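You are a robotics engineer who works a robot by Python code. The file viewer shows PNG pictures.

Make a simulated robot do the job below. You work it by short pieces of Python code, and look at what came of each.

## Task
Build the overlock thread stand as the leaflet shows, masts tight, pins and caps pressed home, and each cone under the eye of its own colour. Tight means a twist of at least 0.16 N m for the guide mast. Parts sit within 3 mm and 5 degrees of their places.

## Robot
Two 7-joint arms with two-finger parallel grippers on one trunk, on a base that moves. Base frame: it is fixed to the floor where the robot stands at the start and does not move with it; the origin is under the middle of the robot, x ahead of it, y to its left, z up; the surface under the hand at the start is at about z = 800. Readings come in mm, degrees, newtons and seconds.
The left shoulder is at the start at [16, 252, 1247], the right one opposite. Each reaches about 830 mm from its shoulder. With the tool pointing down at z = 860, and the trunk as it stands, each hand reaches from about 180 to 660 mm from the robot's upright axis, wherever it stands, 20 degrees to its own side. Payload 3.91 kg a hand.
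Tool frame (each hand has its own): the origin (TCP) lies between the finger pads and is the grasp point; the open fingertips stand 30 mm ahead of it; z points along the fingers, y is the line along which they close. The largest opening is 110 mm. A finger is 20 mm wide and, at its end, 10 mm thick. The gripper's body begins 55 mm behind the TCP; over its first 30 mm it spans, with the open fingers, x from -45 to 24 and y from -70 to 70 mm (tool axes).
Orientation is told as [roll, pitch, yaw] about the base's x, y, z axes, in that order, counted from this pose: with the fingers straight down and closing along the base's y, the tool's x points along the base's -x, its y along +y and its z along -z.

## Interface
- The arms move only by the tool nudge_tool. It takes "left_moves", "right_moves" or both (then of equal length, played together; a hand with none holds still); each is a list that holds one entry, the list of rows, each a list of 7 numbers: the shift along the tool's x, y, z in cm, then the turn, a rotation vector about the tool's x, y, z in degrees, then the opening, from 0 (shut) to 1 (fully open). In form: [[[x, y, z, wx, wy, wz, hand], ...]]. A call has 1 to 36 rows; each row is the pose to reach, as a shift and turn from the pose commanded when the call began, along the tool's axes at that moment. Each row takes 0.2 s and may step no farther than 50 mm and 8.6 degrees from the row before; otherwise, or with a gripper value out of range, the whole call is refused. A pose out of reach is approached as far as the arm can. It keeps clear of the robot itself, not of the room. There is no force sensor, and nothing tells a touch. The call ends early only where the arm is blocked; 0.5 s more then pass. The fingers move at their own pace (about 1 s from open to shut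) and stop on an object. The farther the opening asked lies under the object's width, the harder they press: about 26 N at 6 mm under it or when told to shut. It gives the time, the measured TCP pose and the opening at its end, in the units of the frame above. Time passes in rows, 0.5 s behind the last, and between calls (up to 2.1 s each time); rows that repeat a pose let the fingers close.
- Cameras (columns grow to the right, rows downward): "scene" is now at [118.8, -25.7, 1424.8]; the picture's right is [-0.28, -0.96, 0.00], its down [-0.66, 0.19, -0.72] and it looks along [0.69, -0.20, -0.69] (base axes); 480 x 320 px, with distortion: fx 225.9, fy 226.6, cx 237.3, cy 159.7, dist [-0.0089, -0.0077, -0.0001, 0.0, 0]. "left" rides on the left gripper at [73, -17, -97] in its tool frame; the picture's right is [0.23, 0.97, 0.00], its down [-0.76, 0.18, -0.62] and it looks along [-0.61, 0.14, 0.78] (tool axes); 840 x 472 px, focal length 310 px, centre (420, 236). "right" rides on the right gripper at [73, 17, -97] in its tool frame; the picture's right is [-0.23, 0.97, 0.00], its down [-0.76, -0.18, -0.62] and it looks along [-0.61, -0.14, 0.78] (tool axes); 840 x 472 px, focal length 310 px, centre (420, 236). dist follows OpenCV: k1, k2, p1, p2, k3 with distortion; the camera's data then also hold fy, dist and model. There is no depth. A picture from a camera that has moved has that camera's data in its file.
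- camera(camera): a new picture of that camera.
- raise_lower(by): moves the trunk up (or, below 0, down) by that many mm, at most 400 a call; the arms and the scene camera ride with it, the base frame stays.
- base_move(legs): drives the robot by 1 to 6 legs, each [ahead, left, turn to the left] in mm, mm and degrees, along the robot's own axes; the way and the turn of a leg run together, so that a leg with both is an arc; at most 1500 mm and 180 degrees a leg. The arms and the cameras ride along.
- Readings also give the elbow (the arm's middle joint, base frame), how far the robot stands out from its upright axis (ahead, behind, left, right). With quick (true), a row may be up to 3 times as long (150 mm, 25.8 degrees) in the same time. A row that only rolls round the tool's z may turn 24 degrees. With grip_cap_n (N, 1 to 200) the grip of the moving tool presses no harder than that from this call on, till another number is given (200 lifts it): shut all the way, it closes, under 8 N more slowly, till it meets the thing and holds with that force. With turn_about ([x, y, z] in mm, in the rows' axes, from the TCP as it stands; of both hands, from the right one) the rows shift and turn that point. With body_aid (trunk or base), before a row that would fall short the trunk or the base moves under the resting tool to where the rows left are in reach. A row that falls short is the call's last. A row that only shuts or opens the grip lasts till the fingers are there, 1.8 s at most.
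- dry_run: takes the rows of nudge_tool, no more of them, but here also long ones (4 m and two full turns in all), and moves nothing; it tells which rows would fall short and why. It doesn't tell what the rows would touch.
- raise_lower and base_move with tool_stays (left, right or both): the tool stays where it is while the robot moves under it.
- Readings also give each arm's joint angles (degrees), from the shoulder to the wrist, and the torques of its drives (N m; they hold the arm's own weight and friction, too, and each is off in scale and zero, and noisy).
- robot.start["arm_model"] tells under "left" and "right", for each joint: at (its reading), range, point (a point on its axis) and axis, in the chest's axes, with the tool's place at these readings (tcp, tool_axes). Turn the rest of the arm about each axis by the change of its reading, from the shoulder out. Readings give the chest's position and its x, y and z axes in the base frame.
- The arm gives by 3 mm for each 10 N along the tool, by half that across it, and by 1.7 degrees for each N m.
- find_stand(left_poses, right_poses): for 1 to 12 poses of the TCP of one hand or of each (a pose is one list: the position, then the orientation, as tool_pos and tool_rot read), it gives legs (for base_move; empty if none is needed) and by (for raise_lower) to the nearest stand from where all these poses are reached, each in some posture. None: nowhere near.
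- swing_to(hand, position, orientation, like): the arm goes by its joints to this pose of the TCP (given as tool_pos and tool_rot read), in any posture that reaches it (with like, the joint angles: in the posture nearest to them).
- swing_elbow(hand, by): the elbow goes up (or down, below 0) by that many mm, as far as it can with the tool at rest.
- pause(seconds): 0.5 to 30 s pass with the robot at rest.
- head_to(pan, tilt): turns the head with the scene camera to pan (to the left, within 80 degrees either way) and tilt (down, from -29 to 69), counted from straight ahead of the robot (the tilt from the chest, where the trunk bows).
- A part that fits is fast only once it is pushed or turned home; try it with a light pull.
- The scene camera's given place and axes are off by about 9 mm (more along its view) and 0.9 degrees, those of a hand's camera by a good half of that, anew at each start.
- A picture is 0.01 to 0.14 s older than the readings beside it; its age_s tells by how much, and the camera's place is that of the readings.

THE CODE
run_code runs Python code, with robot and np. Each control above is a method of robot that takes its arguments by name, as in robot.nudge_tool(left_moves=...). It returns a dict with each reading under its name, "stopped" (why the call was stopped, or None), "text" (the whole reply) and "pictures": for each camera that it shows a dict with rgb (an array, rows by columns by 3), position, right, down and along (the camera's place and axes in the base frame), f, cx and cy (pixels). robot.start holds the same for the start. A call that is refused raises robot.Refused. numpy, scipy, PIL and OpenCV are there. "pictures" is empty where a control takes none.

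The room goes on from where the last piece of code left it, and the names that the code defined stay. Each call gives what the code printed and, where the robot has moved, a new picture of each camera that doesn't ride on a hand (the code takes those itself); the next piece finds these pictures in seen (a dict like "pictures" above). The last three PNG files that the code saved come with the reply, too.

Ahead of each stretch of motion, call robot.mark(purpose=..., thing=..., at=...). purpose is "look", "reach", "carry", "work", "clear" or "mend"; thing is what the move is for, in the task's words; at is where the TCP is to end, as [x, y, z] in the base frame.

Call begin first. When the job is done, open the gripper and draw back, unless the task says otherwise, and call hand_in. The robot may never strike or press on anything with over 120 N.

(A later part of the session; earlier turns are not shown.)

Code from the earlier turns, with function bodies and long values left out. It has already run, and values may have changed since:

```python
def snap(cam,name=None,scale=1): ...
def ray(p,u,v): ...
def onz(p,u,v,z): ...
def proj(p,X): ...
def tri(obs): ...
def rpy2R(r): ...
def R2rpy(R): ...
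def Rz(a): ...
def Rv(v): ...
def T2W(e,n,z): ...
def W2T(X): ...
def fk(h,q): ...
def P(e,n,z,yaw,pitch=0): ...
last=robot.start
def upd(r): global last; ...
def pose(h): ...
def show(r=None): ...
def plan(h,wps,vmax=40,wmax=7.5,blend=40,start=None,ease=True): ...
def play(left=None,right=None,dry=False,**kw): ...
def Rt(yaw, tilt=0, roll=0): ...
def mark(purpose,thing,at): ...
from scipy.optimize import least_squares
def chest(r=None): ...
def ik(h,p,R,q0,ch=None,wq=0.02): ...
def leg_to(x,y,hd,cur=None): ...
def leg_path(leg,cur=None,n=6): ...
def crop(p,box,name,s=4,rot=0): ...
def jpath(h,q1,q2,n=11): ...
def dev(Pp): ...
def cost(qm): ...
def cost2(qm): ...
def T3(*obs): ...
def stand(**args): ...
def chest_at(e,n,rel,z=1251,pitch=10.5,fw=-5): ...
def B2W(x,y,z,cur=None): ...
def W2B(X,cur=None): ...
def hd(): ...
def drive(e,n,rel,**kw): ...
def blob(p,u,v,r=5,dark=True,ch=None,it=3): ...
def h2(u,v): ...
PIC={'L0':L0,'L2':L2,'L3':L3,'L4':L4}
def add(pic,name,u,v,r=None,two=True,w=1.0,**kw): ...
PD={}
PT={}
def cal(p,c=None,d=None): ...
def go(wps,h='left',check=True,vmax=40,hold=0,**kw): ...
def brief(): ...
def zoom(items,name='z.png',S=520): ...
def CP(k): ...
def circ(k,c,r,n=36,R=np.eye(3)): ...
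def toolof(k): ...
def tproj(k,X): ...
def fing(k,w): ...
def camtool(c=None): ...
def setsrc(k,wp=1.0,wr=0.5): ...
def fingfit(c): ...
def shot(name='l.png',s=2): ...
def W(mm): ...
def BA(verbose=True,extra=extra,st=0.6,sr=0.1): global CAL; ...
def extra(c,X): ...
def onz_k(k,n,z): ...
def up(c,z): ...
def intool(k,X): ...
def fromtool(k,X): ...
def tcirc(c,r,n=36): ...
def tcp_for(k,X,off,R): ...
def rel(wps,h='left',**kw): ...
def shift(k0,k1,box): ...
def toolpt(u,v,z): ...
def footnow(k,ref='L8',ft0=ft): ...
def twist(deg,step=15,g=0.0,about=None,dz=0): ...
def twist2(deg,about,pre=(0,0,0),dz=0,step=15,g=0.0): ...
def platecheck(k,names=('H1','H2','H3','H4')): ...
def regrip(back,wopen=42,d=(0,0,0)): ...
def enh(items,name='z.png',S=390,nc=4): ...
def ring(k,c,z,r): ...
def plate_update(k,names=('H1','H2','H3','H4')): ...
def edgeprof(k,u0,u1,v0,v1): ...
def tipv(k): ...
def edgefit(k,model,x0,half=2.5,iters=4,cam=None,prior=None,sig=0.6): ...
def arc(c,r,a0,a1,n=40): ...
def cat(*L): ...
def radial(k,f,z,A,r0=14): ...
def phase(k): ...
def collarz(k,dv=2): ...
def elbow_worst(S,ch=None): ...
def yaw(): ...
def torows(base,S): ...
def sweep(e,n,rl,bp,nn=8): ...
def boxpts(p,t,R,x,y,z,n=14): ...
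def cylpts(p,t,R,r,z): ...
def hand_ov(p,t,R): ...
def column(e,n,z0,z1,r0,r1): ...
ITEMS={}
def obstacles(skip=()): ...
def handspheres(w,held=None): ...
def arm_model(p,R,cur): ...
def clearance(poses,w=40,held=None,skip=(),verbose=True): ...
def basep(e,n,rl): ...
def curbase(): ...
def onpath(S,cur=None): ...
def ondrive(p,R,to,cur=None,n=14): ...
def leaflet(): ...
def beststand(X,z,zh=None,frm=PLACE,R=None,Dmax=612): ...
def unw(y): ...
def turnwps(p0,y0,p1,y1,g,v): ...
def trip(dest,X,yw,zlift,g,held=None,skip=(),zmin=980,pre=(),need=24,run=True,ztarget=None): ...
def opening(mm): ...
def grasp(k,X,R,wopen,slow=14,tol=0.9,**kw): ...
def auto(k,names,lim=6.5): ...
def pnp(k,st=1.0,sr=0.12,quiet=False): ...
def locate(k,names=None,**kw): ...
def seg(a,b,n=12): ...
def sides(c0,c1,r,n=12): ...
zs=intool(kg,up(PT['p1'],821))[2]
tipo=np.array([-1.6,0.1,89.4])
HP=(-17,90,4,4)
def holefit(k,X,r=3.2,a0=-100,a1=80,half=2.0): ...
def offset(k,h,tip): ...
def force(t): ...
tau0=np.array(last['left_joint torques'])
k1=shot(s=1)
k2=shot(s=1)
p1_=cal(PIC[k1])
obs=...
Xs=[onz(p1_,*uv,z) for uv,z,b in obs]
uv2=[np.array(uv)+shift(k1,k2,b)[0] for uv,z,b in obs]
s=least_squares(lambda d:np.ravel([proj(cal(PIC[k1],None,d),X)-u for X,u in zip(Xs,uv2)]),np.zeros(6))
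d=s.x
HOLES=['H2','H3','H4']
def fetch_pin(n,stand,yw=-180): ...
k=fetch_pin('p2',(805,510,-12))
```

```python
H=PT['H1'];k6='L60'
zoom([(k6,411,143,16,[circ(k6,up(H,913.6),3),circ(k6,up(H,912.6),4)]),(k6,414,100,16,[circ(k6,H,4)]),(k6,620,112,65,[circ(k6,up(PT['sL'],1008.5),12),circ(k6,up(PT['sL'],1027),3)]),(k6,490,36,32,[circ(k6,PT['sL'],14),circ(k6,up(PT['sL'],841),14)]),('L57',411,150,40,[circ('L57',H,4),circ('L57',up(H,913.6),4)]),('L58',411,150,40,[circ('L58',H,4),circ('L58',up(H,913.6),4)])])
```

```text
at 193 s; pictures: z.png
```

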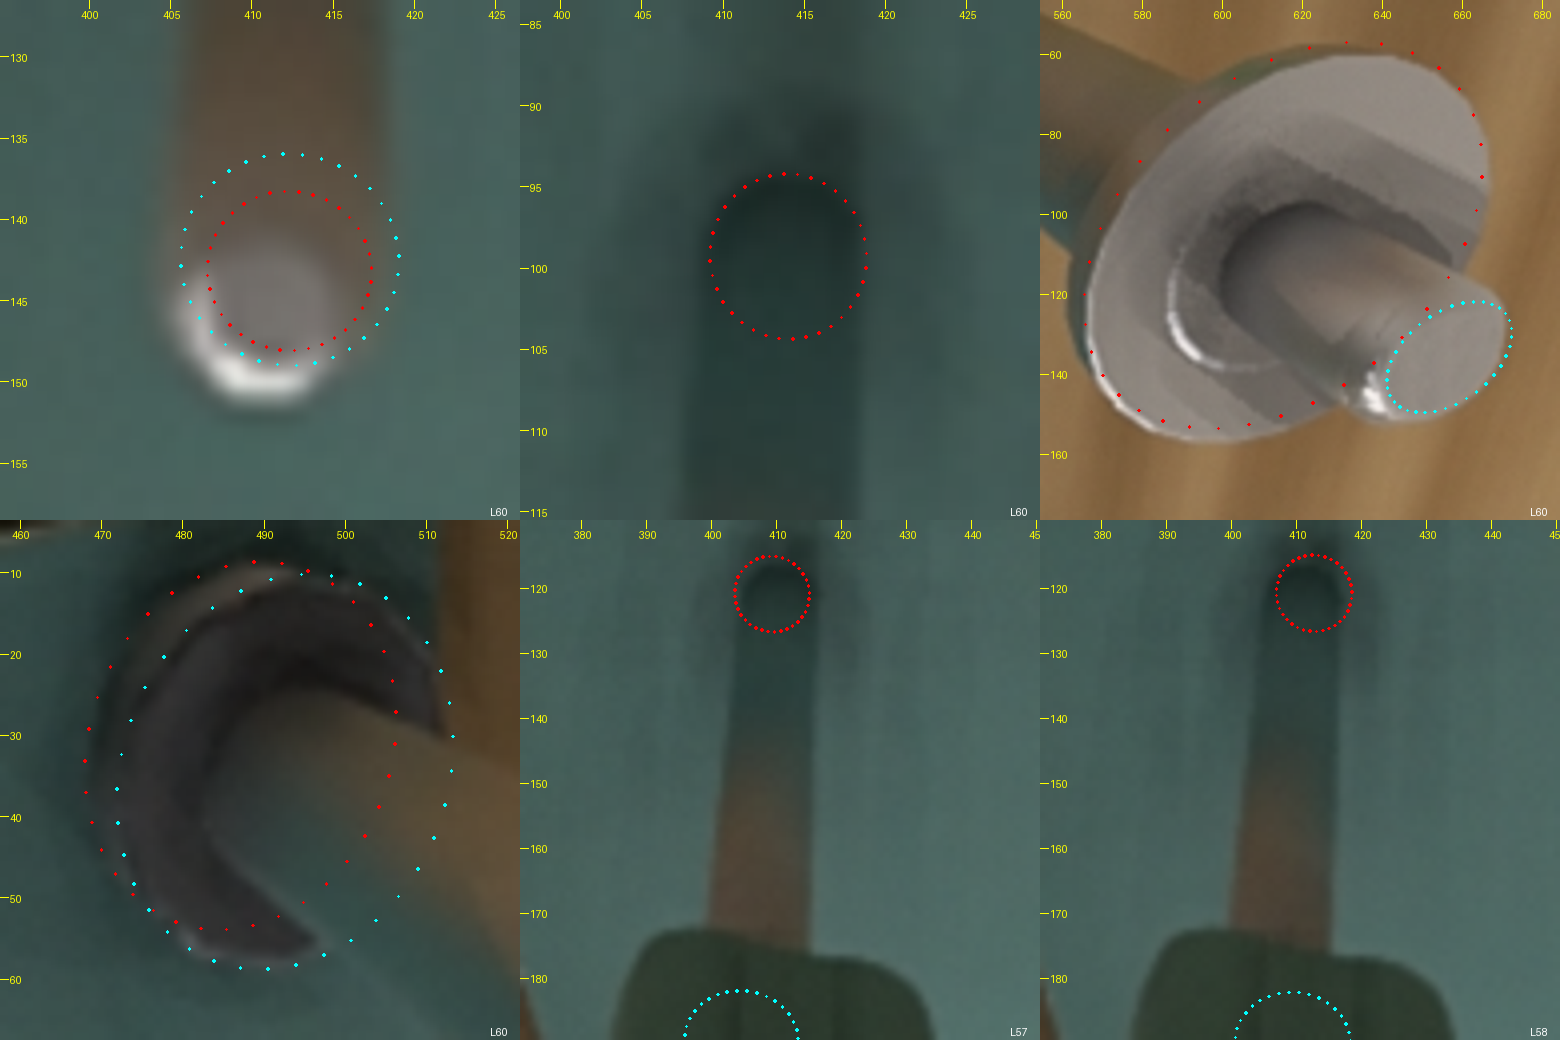

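```python
def take_pin(k,n,uv,yw=-180):
    global tipo,zs
    PT[n]=onz(CP(k),*uv,915);print(W2T(PT[n]))
    grasp(k,up(PT[n],897),Rt(yw),22);kg=shot(s=1);locate(kg)
    zs=intool(kg,up(PT[n],821))[2];x0=intool(kg,up(PT[n],821))
    p,R=pose('left');del ITEMS[n];mark('carry','pin',up(PT[HOLES[0]],897))
    go([(p+[0,0,20],R,0,10),(p+[0,0,60],R,0,30)])
    k=shot(s=1);xt,E,M=edgefit(k,lambda x:arc([x[0],x[1],zs+12],2.9,-100,70,20),[x0[0],0.1],cam=camtool(),half=2.2)
    tipo=np.r_[xt,zs+12];print('expected',x0,'tip',tipo)
    zoom([(k,410,148,16,[E,M,tcirc([*xt,zs],4.2)]),(k,404,264,16,[tcirc([*xt,zs-94],3)])]);return k
k=take_pin(k,'p2',(407.3,173.8))
```

```text
[1185.1   64.9  915. ]
t 195.0 stop None baseT [801.8 514.8] -12.7 | T [1184.7   68.5  896.5] [-0.4, 0.0, -179.9] w 22.3 
   q [79.9, 80.4, -96.7, 106.0, 79.2, -65.9, -37.7] tau [9.59, 5.67, 4.27, 1.12, 0.2, 0.2, -0.18] elb [1345.2  292.8 1217.4]
off in tool [-0.2  3.2 -0.9]
t 195.6 stop None baseT [801.8 514.8] -12.7 | T [1185.7   64.8  895.7] [-0.3, 0.0, -179.9] w 7.4 
   q [80.0, 80.2, -96.5, 105.4, 79.4, -66.1, -38.1] tau [9.94, 6.05, 4.9, 1.92, 0.21, 0.09, -0.22] elb [1344.6  293.8 1217.4]
picture L62 given-derived [1.7 0.3 0.8]
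pnp L62 ['barL', 'hA', 'hB', 'd3', 'eyeY', 'eyeP'] [0.07, 0.3, 1.29, 0.01, -0.05, -0.05] maxres 0.31
t 197.0 stop None baseT [801.8 514.8] -12.7 | T [1187.9   63.7  956.6] [-0.5, 0.0, -180.0] w 7.4 
   q [84.4, 83.8, -91.3, 109.5, 82.9, -75.0, -39.1] tau [9.45, 4.07, 5.59, 1.03, 0.2, 0.07, -0.21] elb [1351.6  311.1 1233.7]
picture L63 given-derived [0.8 1.2 0.9]
expected [-0.7  0.5 76. ] tip [-0.9 -0.2 88. ]
at 197 s; pictures: scene, l.png, z.png
```

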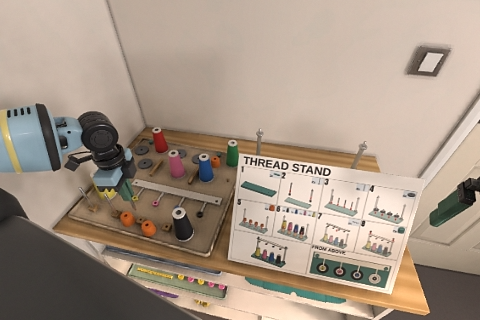

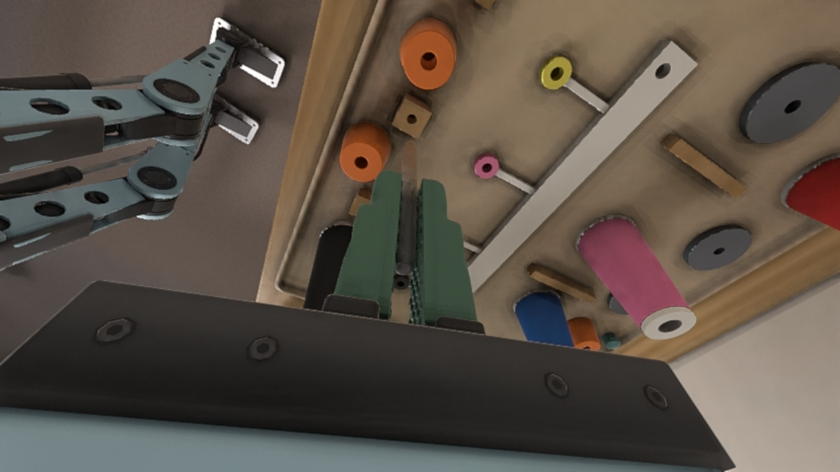

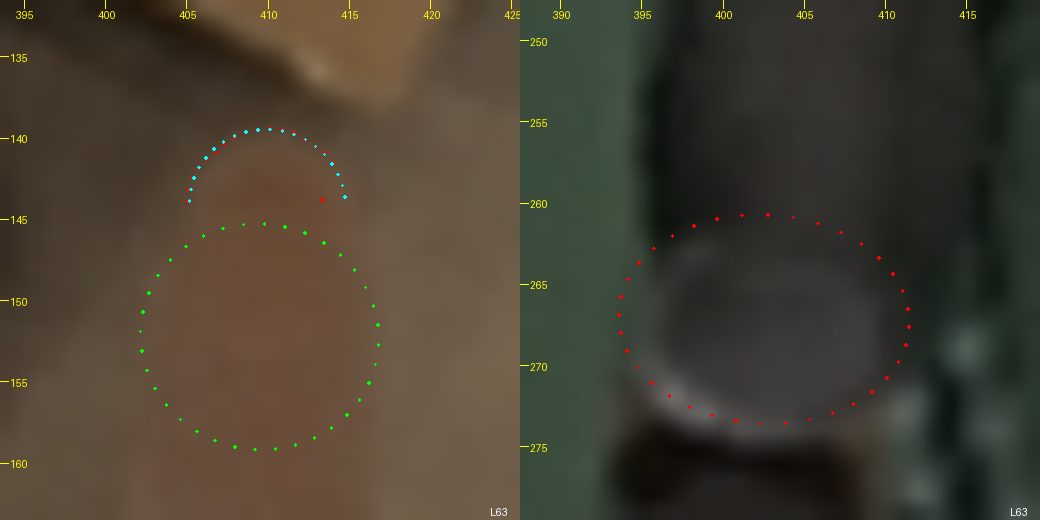

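```python
tipo=np.array([-1.25,0.1,88.0])
def over_hole(Hn,stand,yw):
    global PDh
    trip(stand,PT[Hn],yw,pose('left')[0][2]+1,0,held=HP,zmin=1040)
    k=shot(s=1);locate(k,HOLES)
    R=Rt(yw);b=tcp_for(k,up(PT[Hn],833),tipo,R)
    wps=[(b+[0,0,90],R,0,35),(b+[0,0,18],R,0,30),(b,R,0,6)]
    if clearance(onpath(plan('left',wps)),8,HP)<12: raise RuntimeError('tight')
    go(wps);k=shot();locate(k,HOLES);PDh=PD[k].copy()
    h,E,M=holefit(k,PT[Hn],half=3);d=offset(k,h,tipo);print(h,d)
    zoom([(k,410,140,16,[tcirc(tipo,2.9),E,M])]);return k,d
k,d=over_hole('H2',(890,432,-50),-190)
```

```text
transit z 1040 T [1032.5  -28.1 1040. ] yaw -180 -153
clear [('held/P1', 35), ('body/leaflet', 35), ('held/hA', 46), ('body-/leaflet', 47), ('finger/leaflet', 53)] reach 419 473 q2 52 79
t 199.0 stop None baseT [801.8 514.8] -12.7 | T [1029.5  -27.6 1041.6] [0.2, 0.1, -152.7] w 7.4 
   q [96.3, 56.5, -88.0, 96.5, 87.5, -89.3, 1.5] tau [16.57, 2.07, 5.84, 1.37, 0.19, 0.27, -0.27] elb [1255.5  182.9 1238.8]
t 201.3 stop None baseT [893.8 426.4] -51.4 | T [ 737.4 -133.  1042.3] [0.4, 0.2, 168.9] w 7.4 
   q [96.3, 56.5, -88.0, 96.6, 87.5, -89.3, 1.4] tau [16.75, 1.43, 5.86, 1.21, 0.12, 0.1, -0.26] elb [1043.5 -108.4 1236.5]
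picture L64 given-derived [-0.  -2.1 -0.2]
pnp L64 ['H2', 'H3'] [-0.34, -1.01, -0.33, -0.08, 0.01, 0.12] maxres 0.42
clear [('body/leaflet', 53), ('cam/sL', 55), ('forearm/leaflet', 58), ('finger/P1', 61), ('wrist/leaflet', 65)] reach 464 483 q2 52 53
t 203.1 stop None baseT [893.9 426.2] -51.4 | T [ 744.9 -138.8  919.6] [0.0, -0.1, 169.8] w 7.4 
   q [84.7, 55.0, -92.3, 91.6, 80.5, -75.4, 0.2] tau [16.79, 3.44, 5.81, 1.51, 0.18, 0.25, -0.25] elb [1040.5 -104.6 1193.6]
picture L65 given-derived [ 1.5 -0.2  0.5]
pnp L65 ['H2'] [0.74, -0.88, -0.28, -0.04, -0.04, 0.01] maxres 0.03
[-1.1 -0.2 99.7] [  0.2   0.3 -11.7]
at 203 s; pictures: scene, l.png, z.png
```

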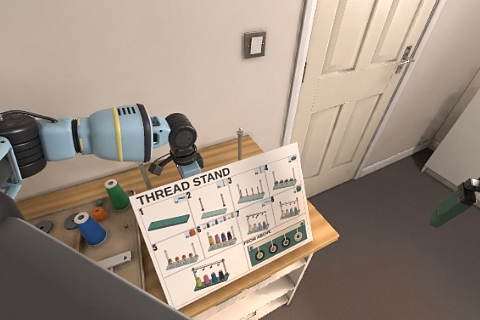

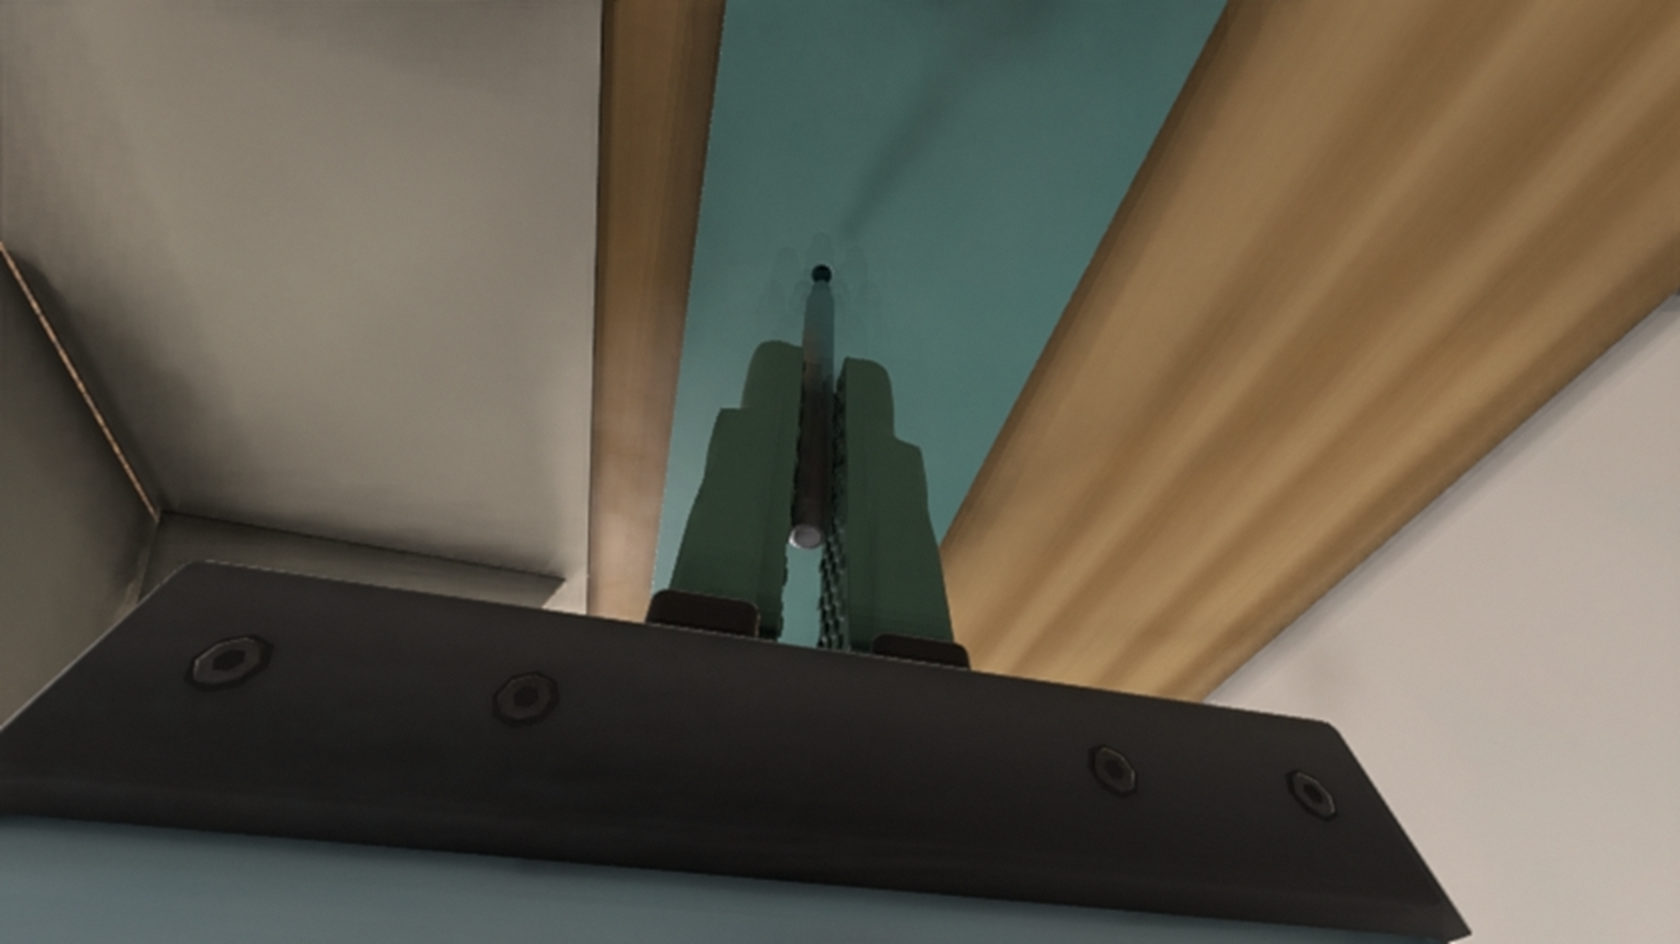

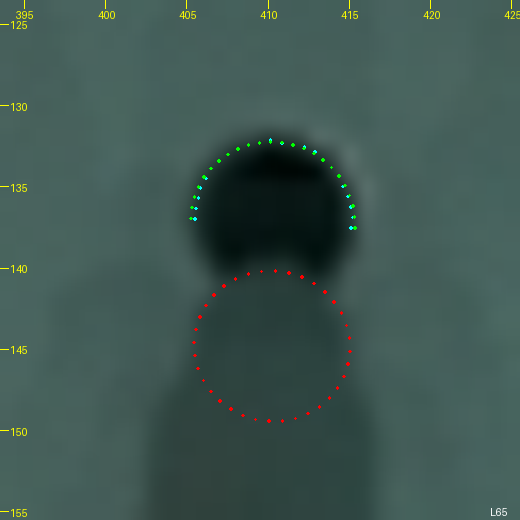

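```python
def enter(Hn,d,tol=0.65):
    global tau0
    for i in range(5):
        e=np.hypot(d[0],d[1]);gap=-d[2]
        if gap<4.5 and e<tol: break
        dz=-(gap-3.2) if gap>5.5 else -max(min(gap-1.5,1.2),0.0) if gap>1.5 else 0.8
        g=0.75 if e>tol else 0.5
        rel([((d[0]*g,d[1]*g,dz*.5),0,2.5),((d[0]*g,d[1]*g,dz),0,2.5)] if dz<-3 else [((d[0]*g,d[1]*g,dz),0,1.0)])
        k=shot(s=1);PD[k]=PDh.copy()
        h,E,M=holefit(k,PT[Hn],a0=-80,a1=60,half=3);d=offset(k,h,tipo);print('  off',d)
        zoom([(k,410,142,16,[tcirc(tipo,2.9),E,M])])
    else: print('not aligned');return False
    mark('work','pin',up(PT[Hn],896));tau0=np.array(last['left_joint torques']);z0=pose('left')[0][2]
    rel([((d[0]*.5,d[1]*.5,d[2]*.5),0,1.5),((d[0]*.5,d[1]*.5,d[2]-5),0,2.5)])
    F=force(tau0);inn=z0+d[2]-pose('left')[0][2];print('in by',round(inn,1),'F',F);return inn>2.5 and F[2]>-6
ok=enter('H2',d)
if ok:
    tau0=np.array(last['left_joint torques']);rel([((0,0,-16.5),0,3.5)]);print('F',force(tau0),'seat expected',819.6+zs);k=shot(s=1)
```

```text
t 204.3 stop None baseT [893.9 426.2] -51.4 | T [ 745.  -138.7  911. ] [0.0, -0.1, 169.9] w 7.4 
   q [83.8, 54.7, -92.4, 90.9, 80.1, -74.5, 0.1] tau [16.69, 3.11, 5.53, 1.37, 0.12, 0.22, -0.26] elb [1040.4 -106.  1189.5]
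picture L66 given-derived [ 1.3 -0.4  0.7]
  off [ 0.3  0.5 -3.1]
t 205.6 stop None baseT [893.9 426.2] -51.4 | T [ 744.2 -138.8  904. ] [0.0, -0.1, 169.9] w 7.4 
   q [83.1, 54.2, -92.5, 90.2, 79.7, -73.8, -0.1] tau [15.13, 4.33, 5.01, 1.73, 0.16, 0.27, -0.26] elb [1036.6 -102.6 1185.5]
in by 3.9 F [ 0.8 -0.1 -2.2]
t 207.1 stop None baseT [893.9 426.2] -51.4 | T [ 744.7 -138.6  895.1] [0.3, -0.2, 169.9] w 7.4 
   q [82.0, 53.6, -92.5, 89.2, 79.0, -73.0, -0.1] tau [7.89, 1.44, 0.73, 1.21, 0.45, 0.91, -0.26] elb [1035.7 -103.5 1180.1]
F [ -3.8   1.2 -17.2] seat expected 895.5928314997502
picture L67 given-derived [ 1.  -1.9  1.3]
at 207 s; pictures: scene, z.png, l.png
```

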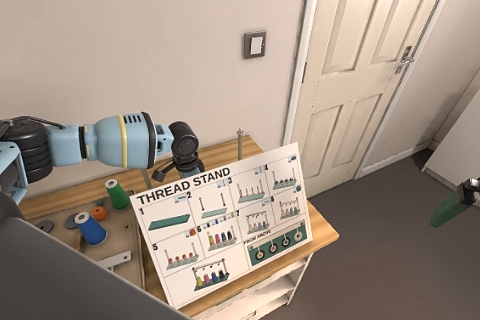

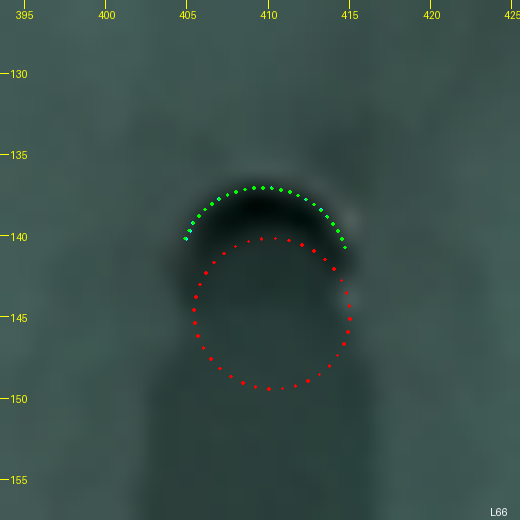

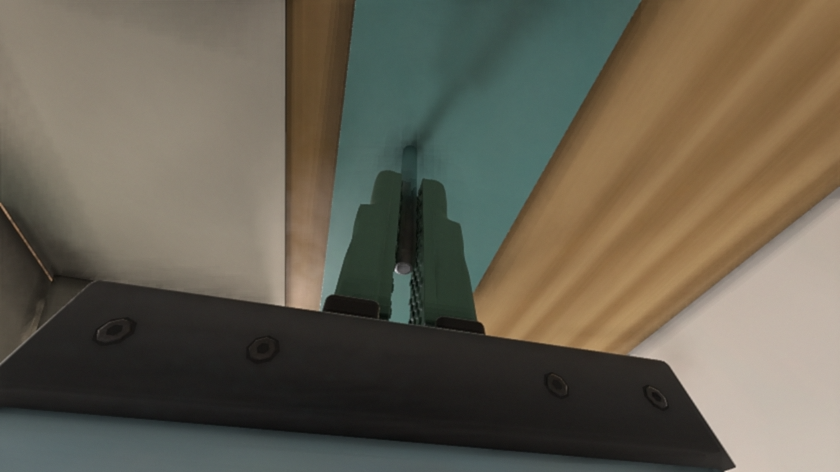

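```python
def pulltest(up_=11.5):
    z=pose('left')[0][2];rel([((0,0,up_),0,5)]);F=force(tau0);print('pull F',F,'rose',round(pose('left')[0][2]-z,1));return F
def letgo(w,z,back=0,v=30):
    p,R=pose('left')
    go([(p+[0,0,-back+.1],R,W(w),3),(p+[0,0,-back+.3],R,W(w),0.2),(up(p,z),R,W(w),v)])
F=pulltest()
mark('clear','pin',up(PT['H2'],1000))
letgo(24,1000,back=2.5)
k=shot();ITEMS['P2']=(*W2T(PT['H2'])[:2],820,914,4,4);HOLES=['H3','H4']
```

```text
t 208.2 stop None baseT [893.9 426.2] -51.4 | T [ 745.2 -138.8  895.2] [0.2, -0.5, 169.9] w 7.4 
   q [82.0, 54.2, -92.3, 90.1, 78.9, -72.7, 0.0] tau [19.42, 4.17, 6.85, 1.79, 0.47, -0.54, -0.31] elb [1038.5 -104.6 1179.1]
pull F [ 3.2  1.9 10.9] rose 0.1
t 210.0 stop None baseT [893.9 426.2] -51.4 | T [ 744.  -139.1 1003.2] [0.1, 0.0, 170.0] w 24.8 
   q [91.5, 57.3, -88.0, 95.7, 85.0, -85.3, 0.9] tau [16.58, 2.46, 5.68, 1.06, 0.3, 0.12, -0.26] elb [1048.8 -109.3 1218.4]
picture L68 given-derived [ 0.2 -0.4  1. ]
at 210 s; pictures: scene, l.png
```

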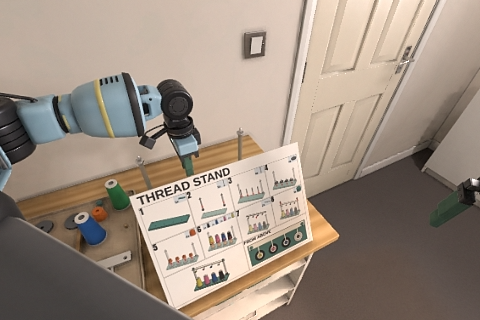

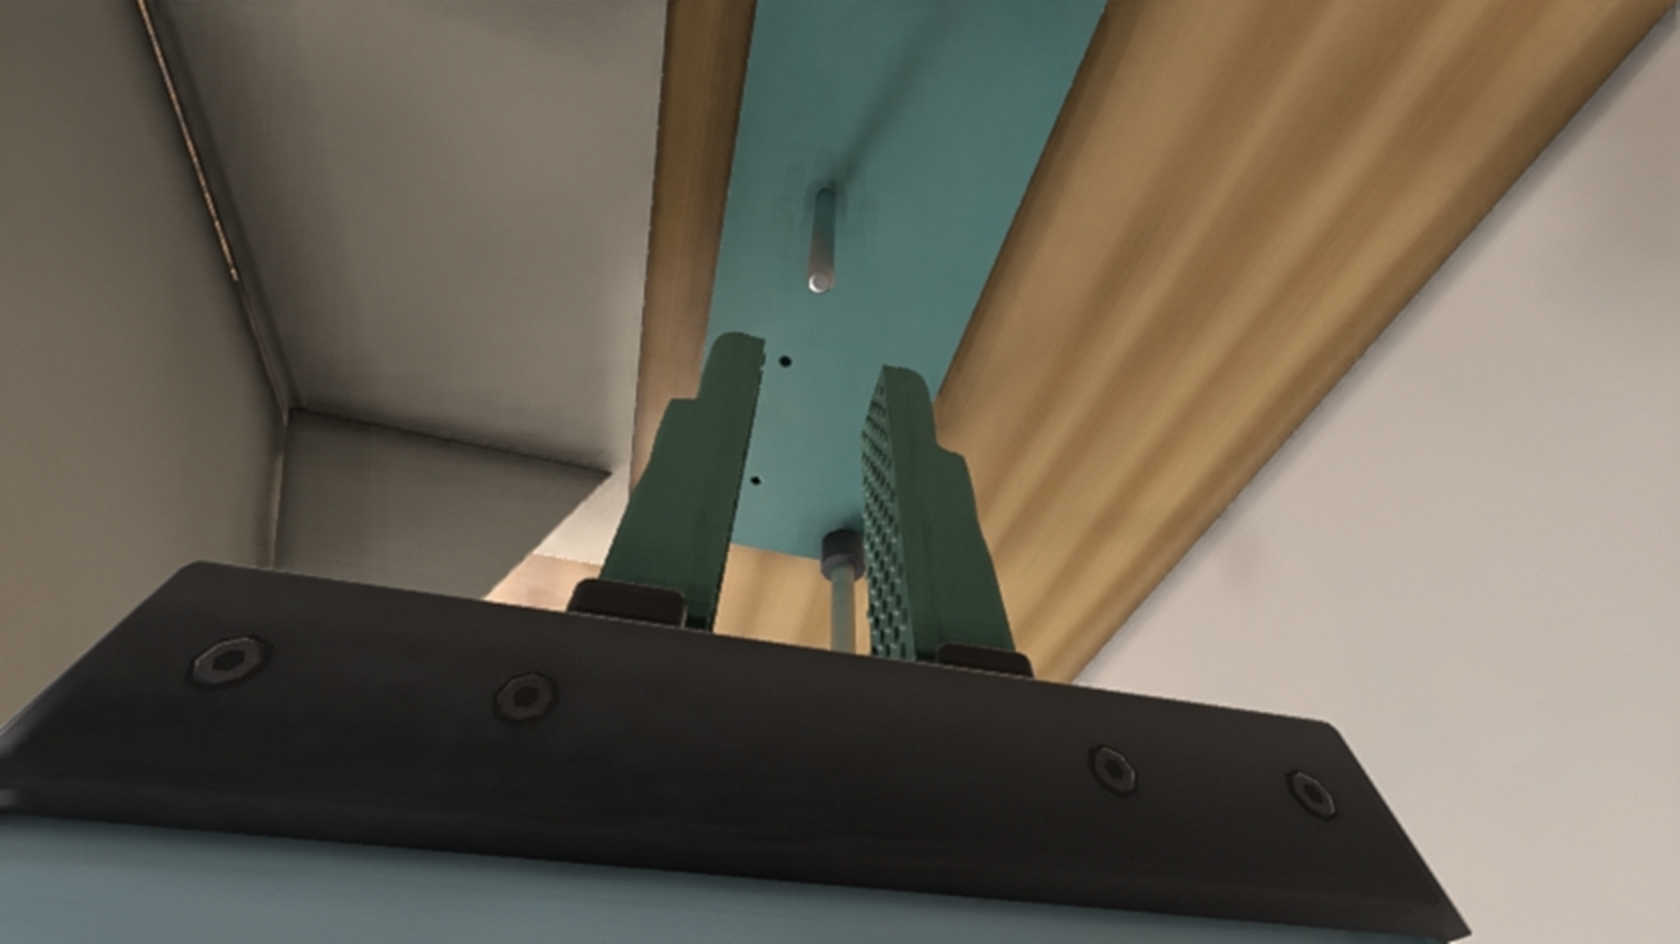

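```python
locate(k,HOLES);kP2=k
k=fetch_pin('p3',(805,510,-6))
```

```text
pnp L68 ['H3', 'H4'] [0.37, -0.52, -0.09, -0.03, -0.02, 0.02] maxres 0.06
transit z 1079 T [ 903.4 -225.6 1079. ] yaw -190 -225
clear [('finger/sL', 19), ('elbow/endwall', 37), ('body/leaflet', 59), ('forearm/endwall', 66), ('finger/P2', 74)] reach 456 466 q2 55 76
t 211.8 stop None baseT [893.9 426.2] -51.4 | T [ 906.1 -227.3 1079.4] [-0.1, -0.2, 134.6] w 26.3 
   q [97.8, 80.1, -83.9, 96.4, 90.2, -93.9, -56.6] tau [11.75, 1.61, 5.69, 0.36, 0.11, 0.09, -0.24] elb [1178.9  -81.9 1248. ]
t 214.4 stop None baseT [804.6 516. ] -7.0 | T [1270.9   49.4 1078.8] [-0.1, -0.1, 179.0] w 26.3 
   q [97.8, 80.1, -83.9, 96.4, 90.1, -93.9, -56.4] tau [11.45, 0.63, 5.5, 0.43, 0.17, 0.13, -0.29] elb [1362.3  343.5 1250.7]
clear [('elbow/endwall', 40), ('forearm/endwall', 68), ('finger/yellow', 76), ('finger/p4', 81), ('cam/endwall', 88)] reach 471 477 q2 75 76
t 216.0 stop None baseT [804.4 516. ] -6.9 | T [1274.9   59.2  963.5] [-0.2, 0.0, -179.8] w 24.2 
   q [84.9, 79.9, -88.8, 95.5, 86.1, -76.6, -55.7] tau [10.9, 4.88, 5.37, 0.67, 0.12, 0.22, -0.23] elb [1364.3  345.7 1227.3]
picture L69 given-derived [1.4 0.5 0.1]
  drop eyeP 1.7
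pnp L69 ['yellow', 'barL', 'hC', 'd1', 'd2', 'd3', 'eyeY'] [-0.46, 0.63, 0.29, -0.03, 0.0, -0.1] maxres 0.29
at 216 s; pictures: scene, l.png, z.png
```

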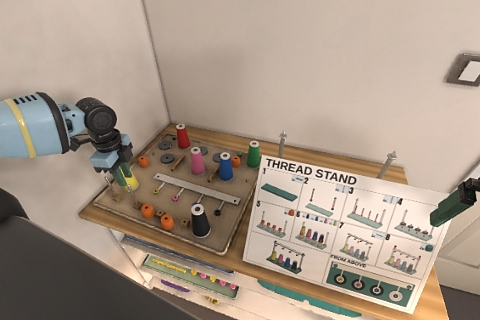

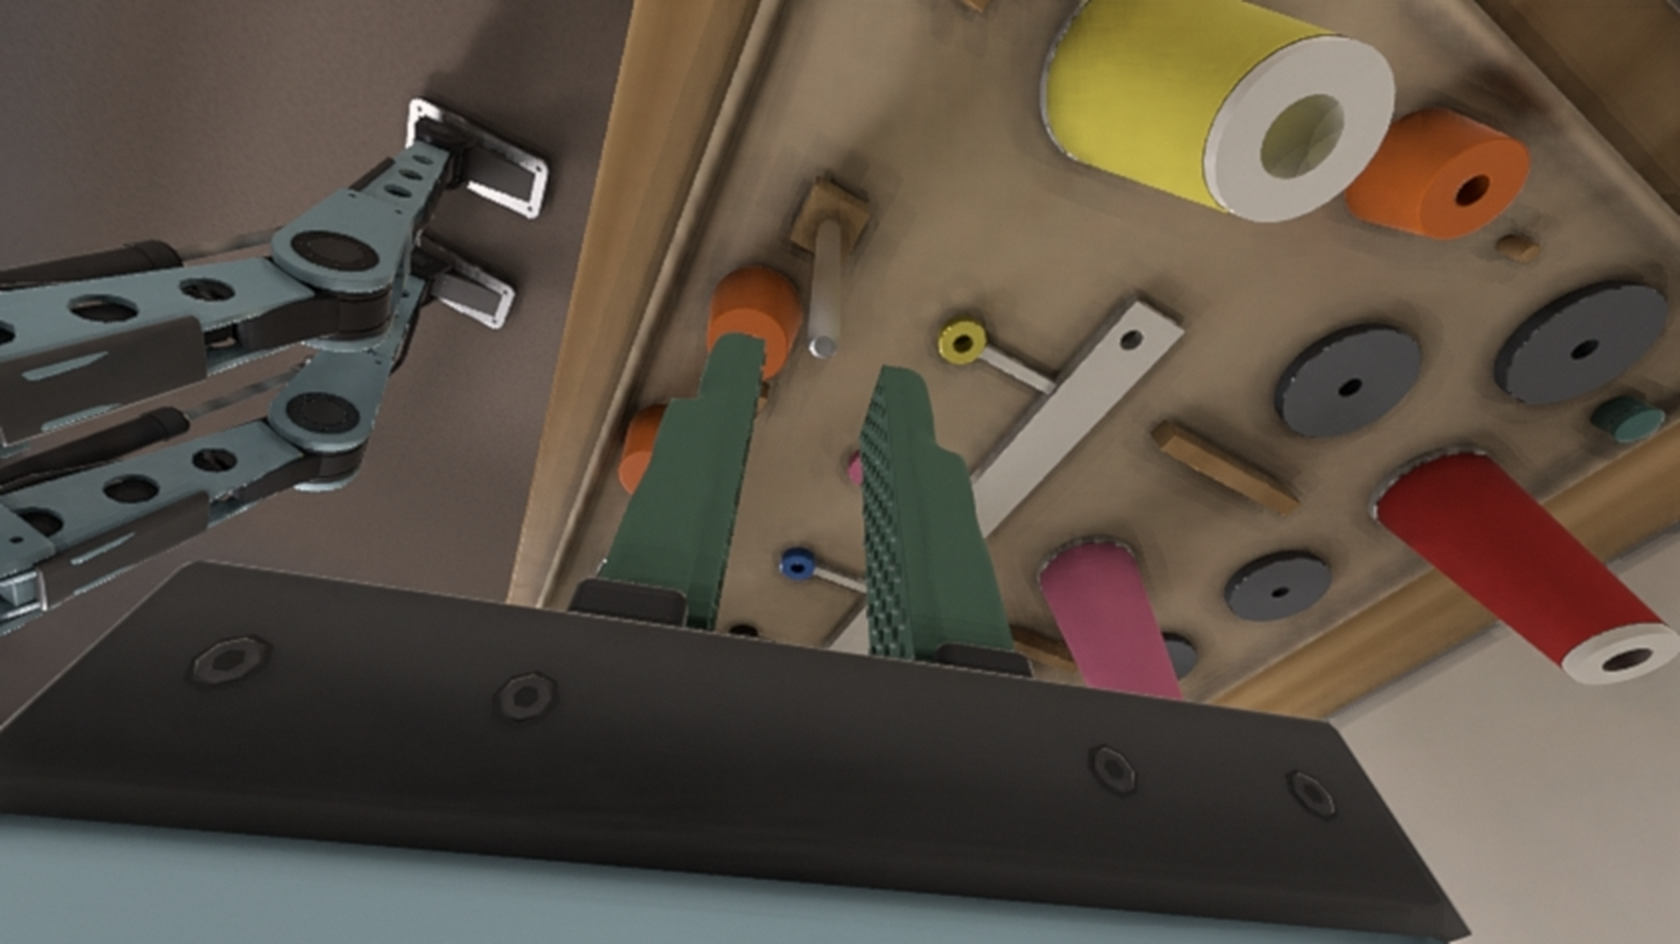

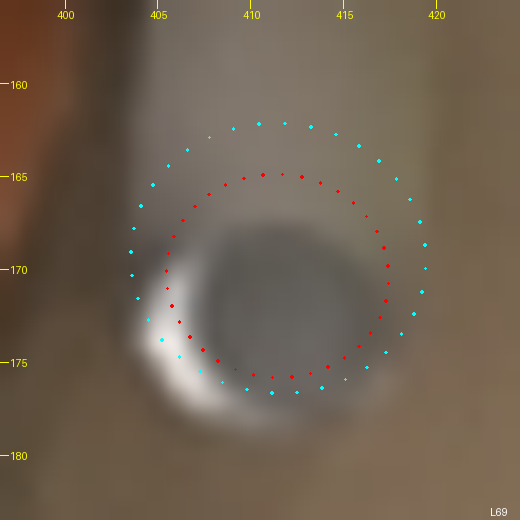

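```python
k=take_pin(k,'p3',(411.4,172.7))
```

```text
[1274.7   58.6  915. ]
t 217.5 stop None baseT [804.4 516. ] -6.9 | T [1276.7   58.3  896. ] [0.1, -0.1, -179.8] w 22.1 
   q [77.8, 76.2, -91.1, 90.3, 84.2, -67.3, -56.4] tau [11.61, 6.23, 5.65, 1.09, 0.03, 0.19, -0.16] elb [1355.3  331.8 1207.1]
off in tool [-1.5 -0.1 -0.7]
t 218.3 stop None baseT [804.4 516. ] -6.9 | T [1276.6   58.4  896.1] [0.0, 0.0, 179.6] w 7.2 
   q [77.7, 76.2, -91.1, 90.3, 84.2, -67.3, -56.9] tau [11.79, 6.39, 4.9, 1.04, 0.16, 0.11, -0.31] elb [1355.3  331.8 1207.1]
picture L70 given-derived [0.4 0.  1.2]
pnp L70 ['barL', 'd1', 'eyeY'] [-0.42, 0.32, 0.2, -0.01, 0.02, -0.07] maxres 0.06
t 219.8 stop None baseT [804.4 516. ] -6.9 | T [1275.4   58.3  955.2] [0.0, 0.0, 179.6] w 7.2 
   q [86.2, 79.7, -91.2, 95.1, 86.0, -75.2, -56.2] tau [11.4, 4.17, 6.68, 0.63, 0.25, 0.15, -0.28] elb [1365.1  344.3 1223.6]
picture L71 given-derived [-0.9 -0.7  1.5]
expected [-1.4 -0.3 75.3] tip [-1.1 -0.2 87.3]
at 220 s; pictures: scene, l.png, z.png
```

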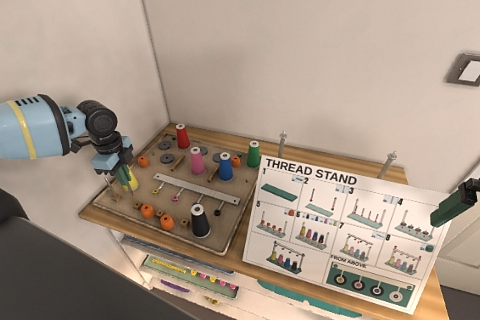

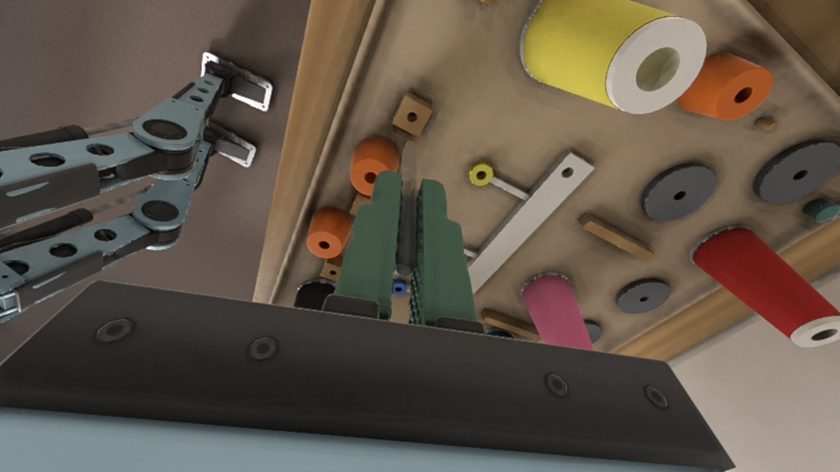

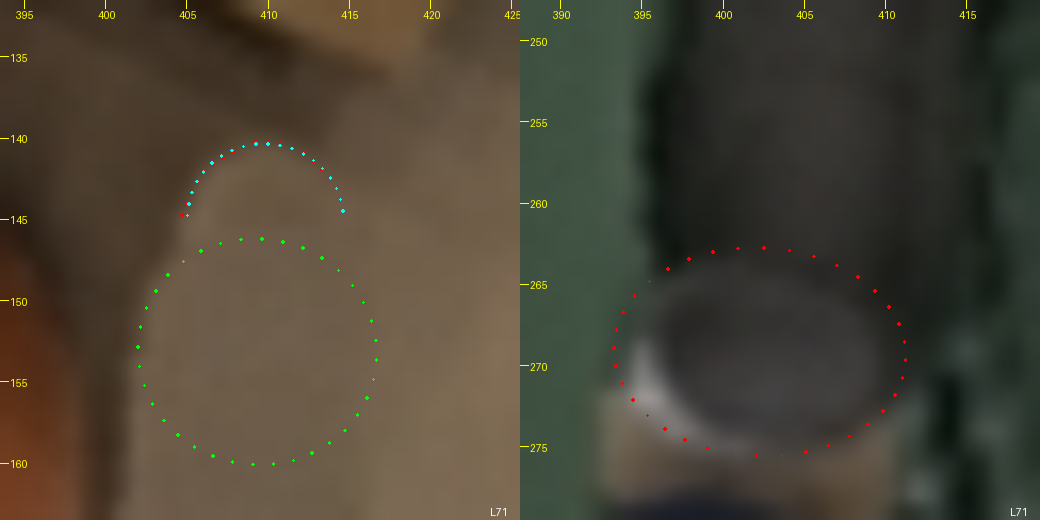

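```python
tipo=np.array([-1.25,0.0,87.3])
k,d=over_hole('H3',(880,432,-54),-190)
```

```text
transit z 1040 T [1075.6  -30.1 1040. ] yaw -180 -143
clear [('held/P1', 34), ('held/P2', 35), ('held/hB', 43), ('elbow/endwall', 45), ('body/leaflet', 45)] reach 470 501 q2 46 74
t 221.8 stop None baseT [804.4 516. ] -6.9 | T [1076.7  -31.6 1041.5] [0.1, -0.4, -142.5] w 7.2 
   q [95.7, 51.8, -86.6, 88.6, 87.1, -89.5, 2.4] tau [18.69, 1.18, 5.74, 0.86, 0.14, 0.09, -0.33] elb [1267.   211.3 1234.7]
t 224.5 stop None baseT [879.9 428.9] -54.7 | T [ 661.7 -137.9 1041.5] [0.3, -0.2, 169.8] w 7.2 
   q [95.7, 51.8, -86.7, 88.7, 87.0, -89.6, 2.4] tau [17.54, 1.38, 6.25, 1.25, 0.1, 0.09, -0.15] elb [ 968.2 -113.9 1232.8]
picture L72 given-derived [ 0.8 -0.6 -0.8]
pnp L72 ['H3', 'H4'] [0.34, -0.7, -0.24, -0.05, -0.04, 0.01] maxres 0.05
clear [('body/leaflet', 52), ('forearm/leaflet', 57), ('finger/P2', 61), ('wrist/leaflet', 64), ('cam/leaflet', 66)] reach 496 514 q2 46 47
t 226.4 stop None baseT [879.9 428.7] -54.7 | T [ 663.8 -139.7  919.3] [0.3, -0.2, 169.8] w 7.2 
   q [84.8, 49.3, -90.8, 83.7, 80.9, -76.4, 1.1] tau [17.96, 2.75, 5.75, 1.68, 0.1, 0.21, -0.24] elb [ 964.5 -107.1 1188.3]
picture L73 given-derived [1.6 0.8 0.6]
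pnp L73 ['H3'] [1.06, 0.42, -0.36, 0.02, -0.05, -0.01] maxres 0.04
[ 0.2 -1.3 99.4] [  1.4   1.3 -12.1]
at 226 s; pictures: scene, l.png, z.png
```

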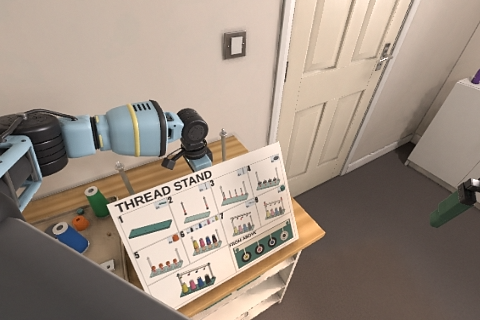

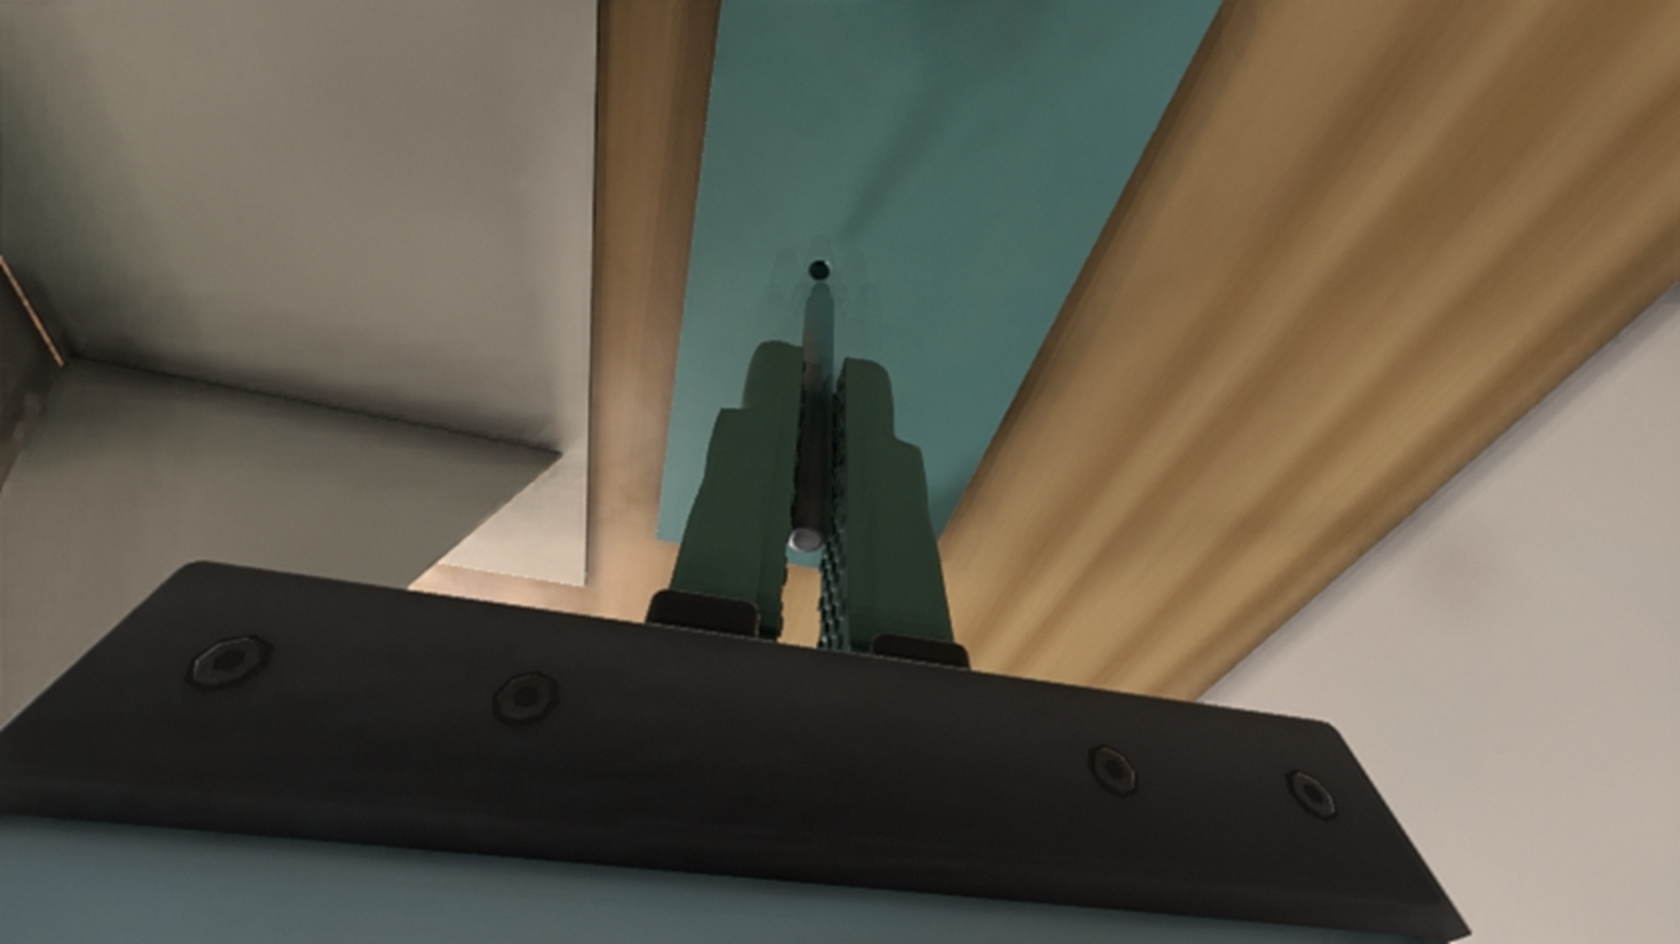

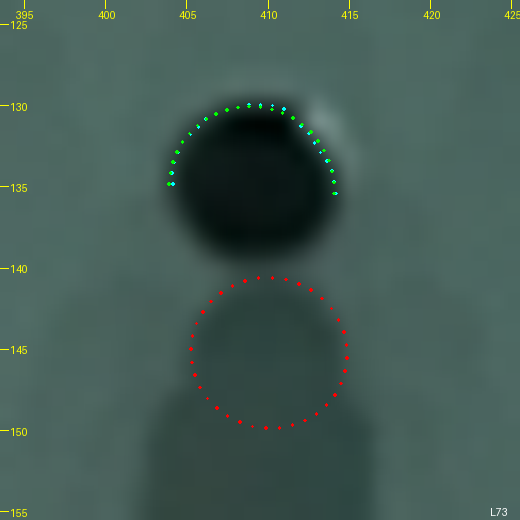

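```python
ok=enter('H3',d)
if ok:
    tau0=np.array(last['left_joint torques']);rel([((0,0,-17),0,3.5)]);print('F',force(tau0),'seat expected',819.6+zs);k=shot(s=1)
```

```text
t 227.8 stop None baseT [879.9 428.7] -54.7 | T [ 665.1 -136.6  912.8] [0.0, 0.1, 169.8] w 7.2 
   q [84.0, 49.1, -90.8, 83.3, 81.0, -75.9, 0.9] tau [18.29, 2.87, 5.67, 2.01, 0.16, 0.19, -0.18] elb [ 962.4 -103.8 1181.1]
picture L74 given-derived [ 0.7 -1.5  0.2]
  off [-0.7 -0.9 -5.6]
t 229.1 stop None baseT [879.9 428.7] -54.7 | T [ 666.  -138.5  908.6] [0.0, 0.0, 169.8] w 7.2 
   q [83.6, 49.0, -90.8, 82.8, 80.8, -75.6, 0.6] tau [17.84, 2.97, 5.31, 1.11, 0.15, 0.21, -0.27] elb [ 959.8 -105.4 1180.8]
picture L75 given-derived [ 0.2 -0.8  1.2]
  off [-0.2  0.4 -1.4]
t 230.1 stop None baseT [879.9 428.7] -54.7 | T [ 665.3 -138.3  902.5] [0.0, 0.0, 169.8] w 7.2 
   q [83.0, 48.6, -90.9, 82.1, 80.6, -75.0, 0.4] tau [16.68, 3.08, 4.72, 1.45, 0.13, 0.16, -0.19] elb [ 960.  -107.  1177.7]
in by 4.7 F [ 0.3  0.2 -1.9]
t 231.7 stop None baseT [880.  428.8] -54.7 | T [ 664.8 -138.1  895.5] [0.0, 0.1, 169.9] w 7.2 
   q [82.0, 47.8, -90.8, 80.7, 80.1, -74.3, 0.0] tau [7.49, 0.83, -0.2, 0.61, 0.09, 0.92, -0.2] elb [ 957.1 -101.1 1173. ]
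F [ -4.2  -0.3 -20.8] seat expected 894.8993053922493
picture L76 given-derived [ 0.3 -1.   0.5]
at 232 s; pictures: scene, z.png, l.png
```

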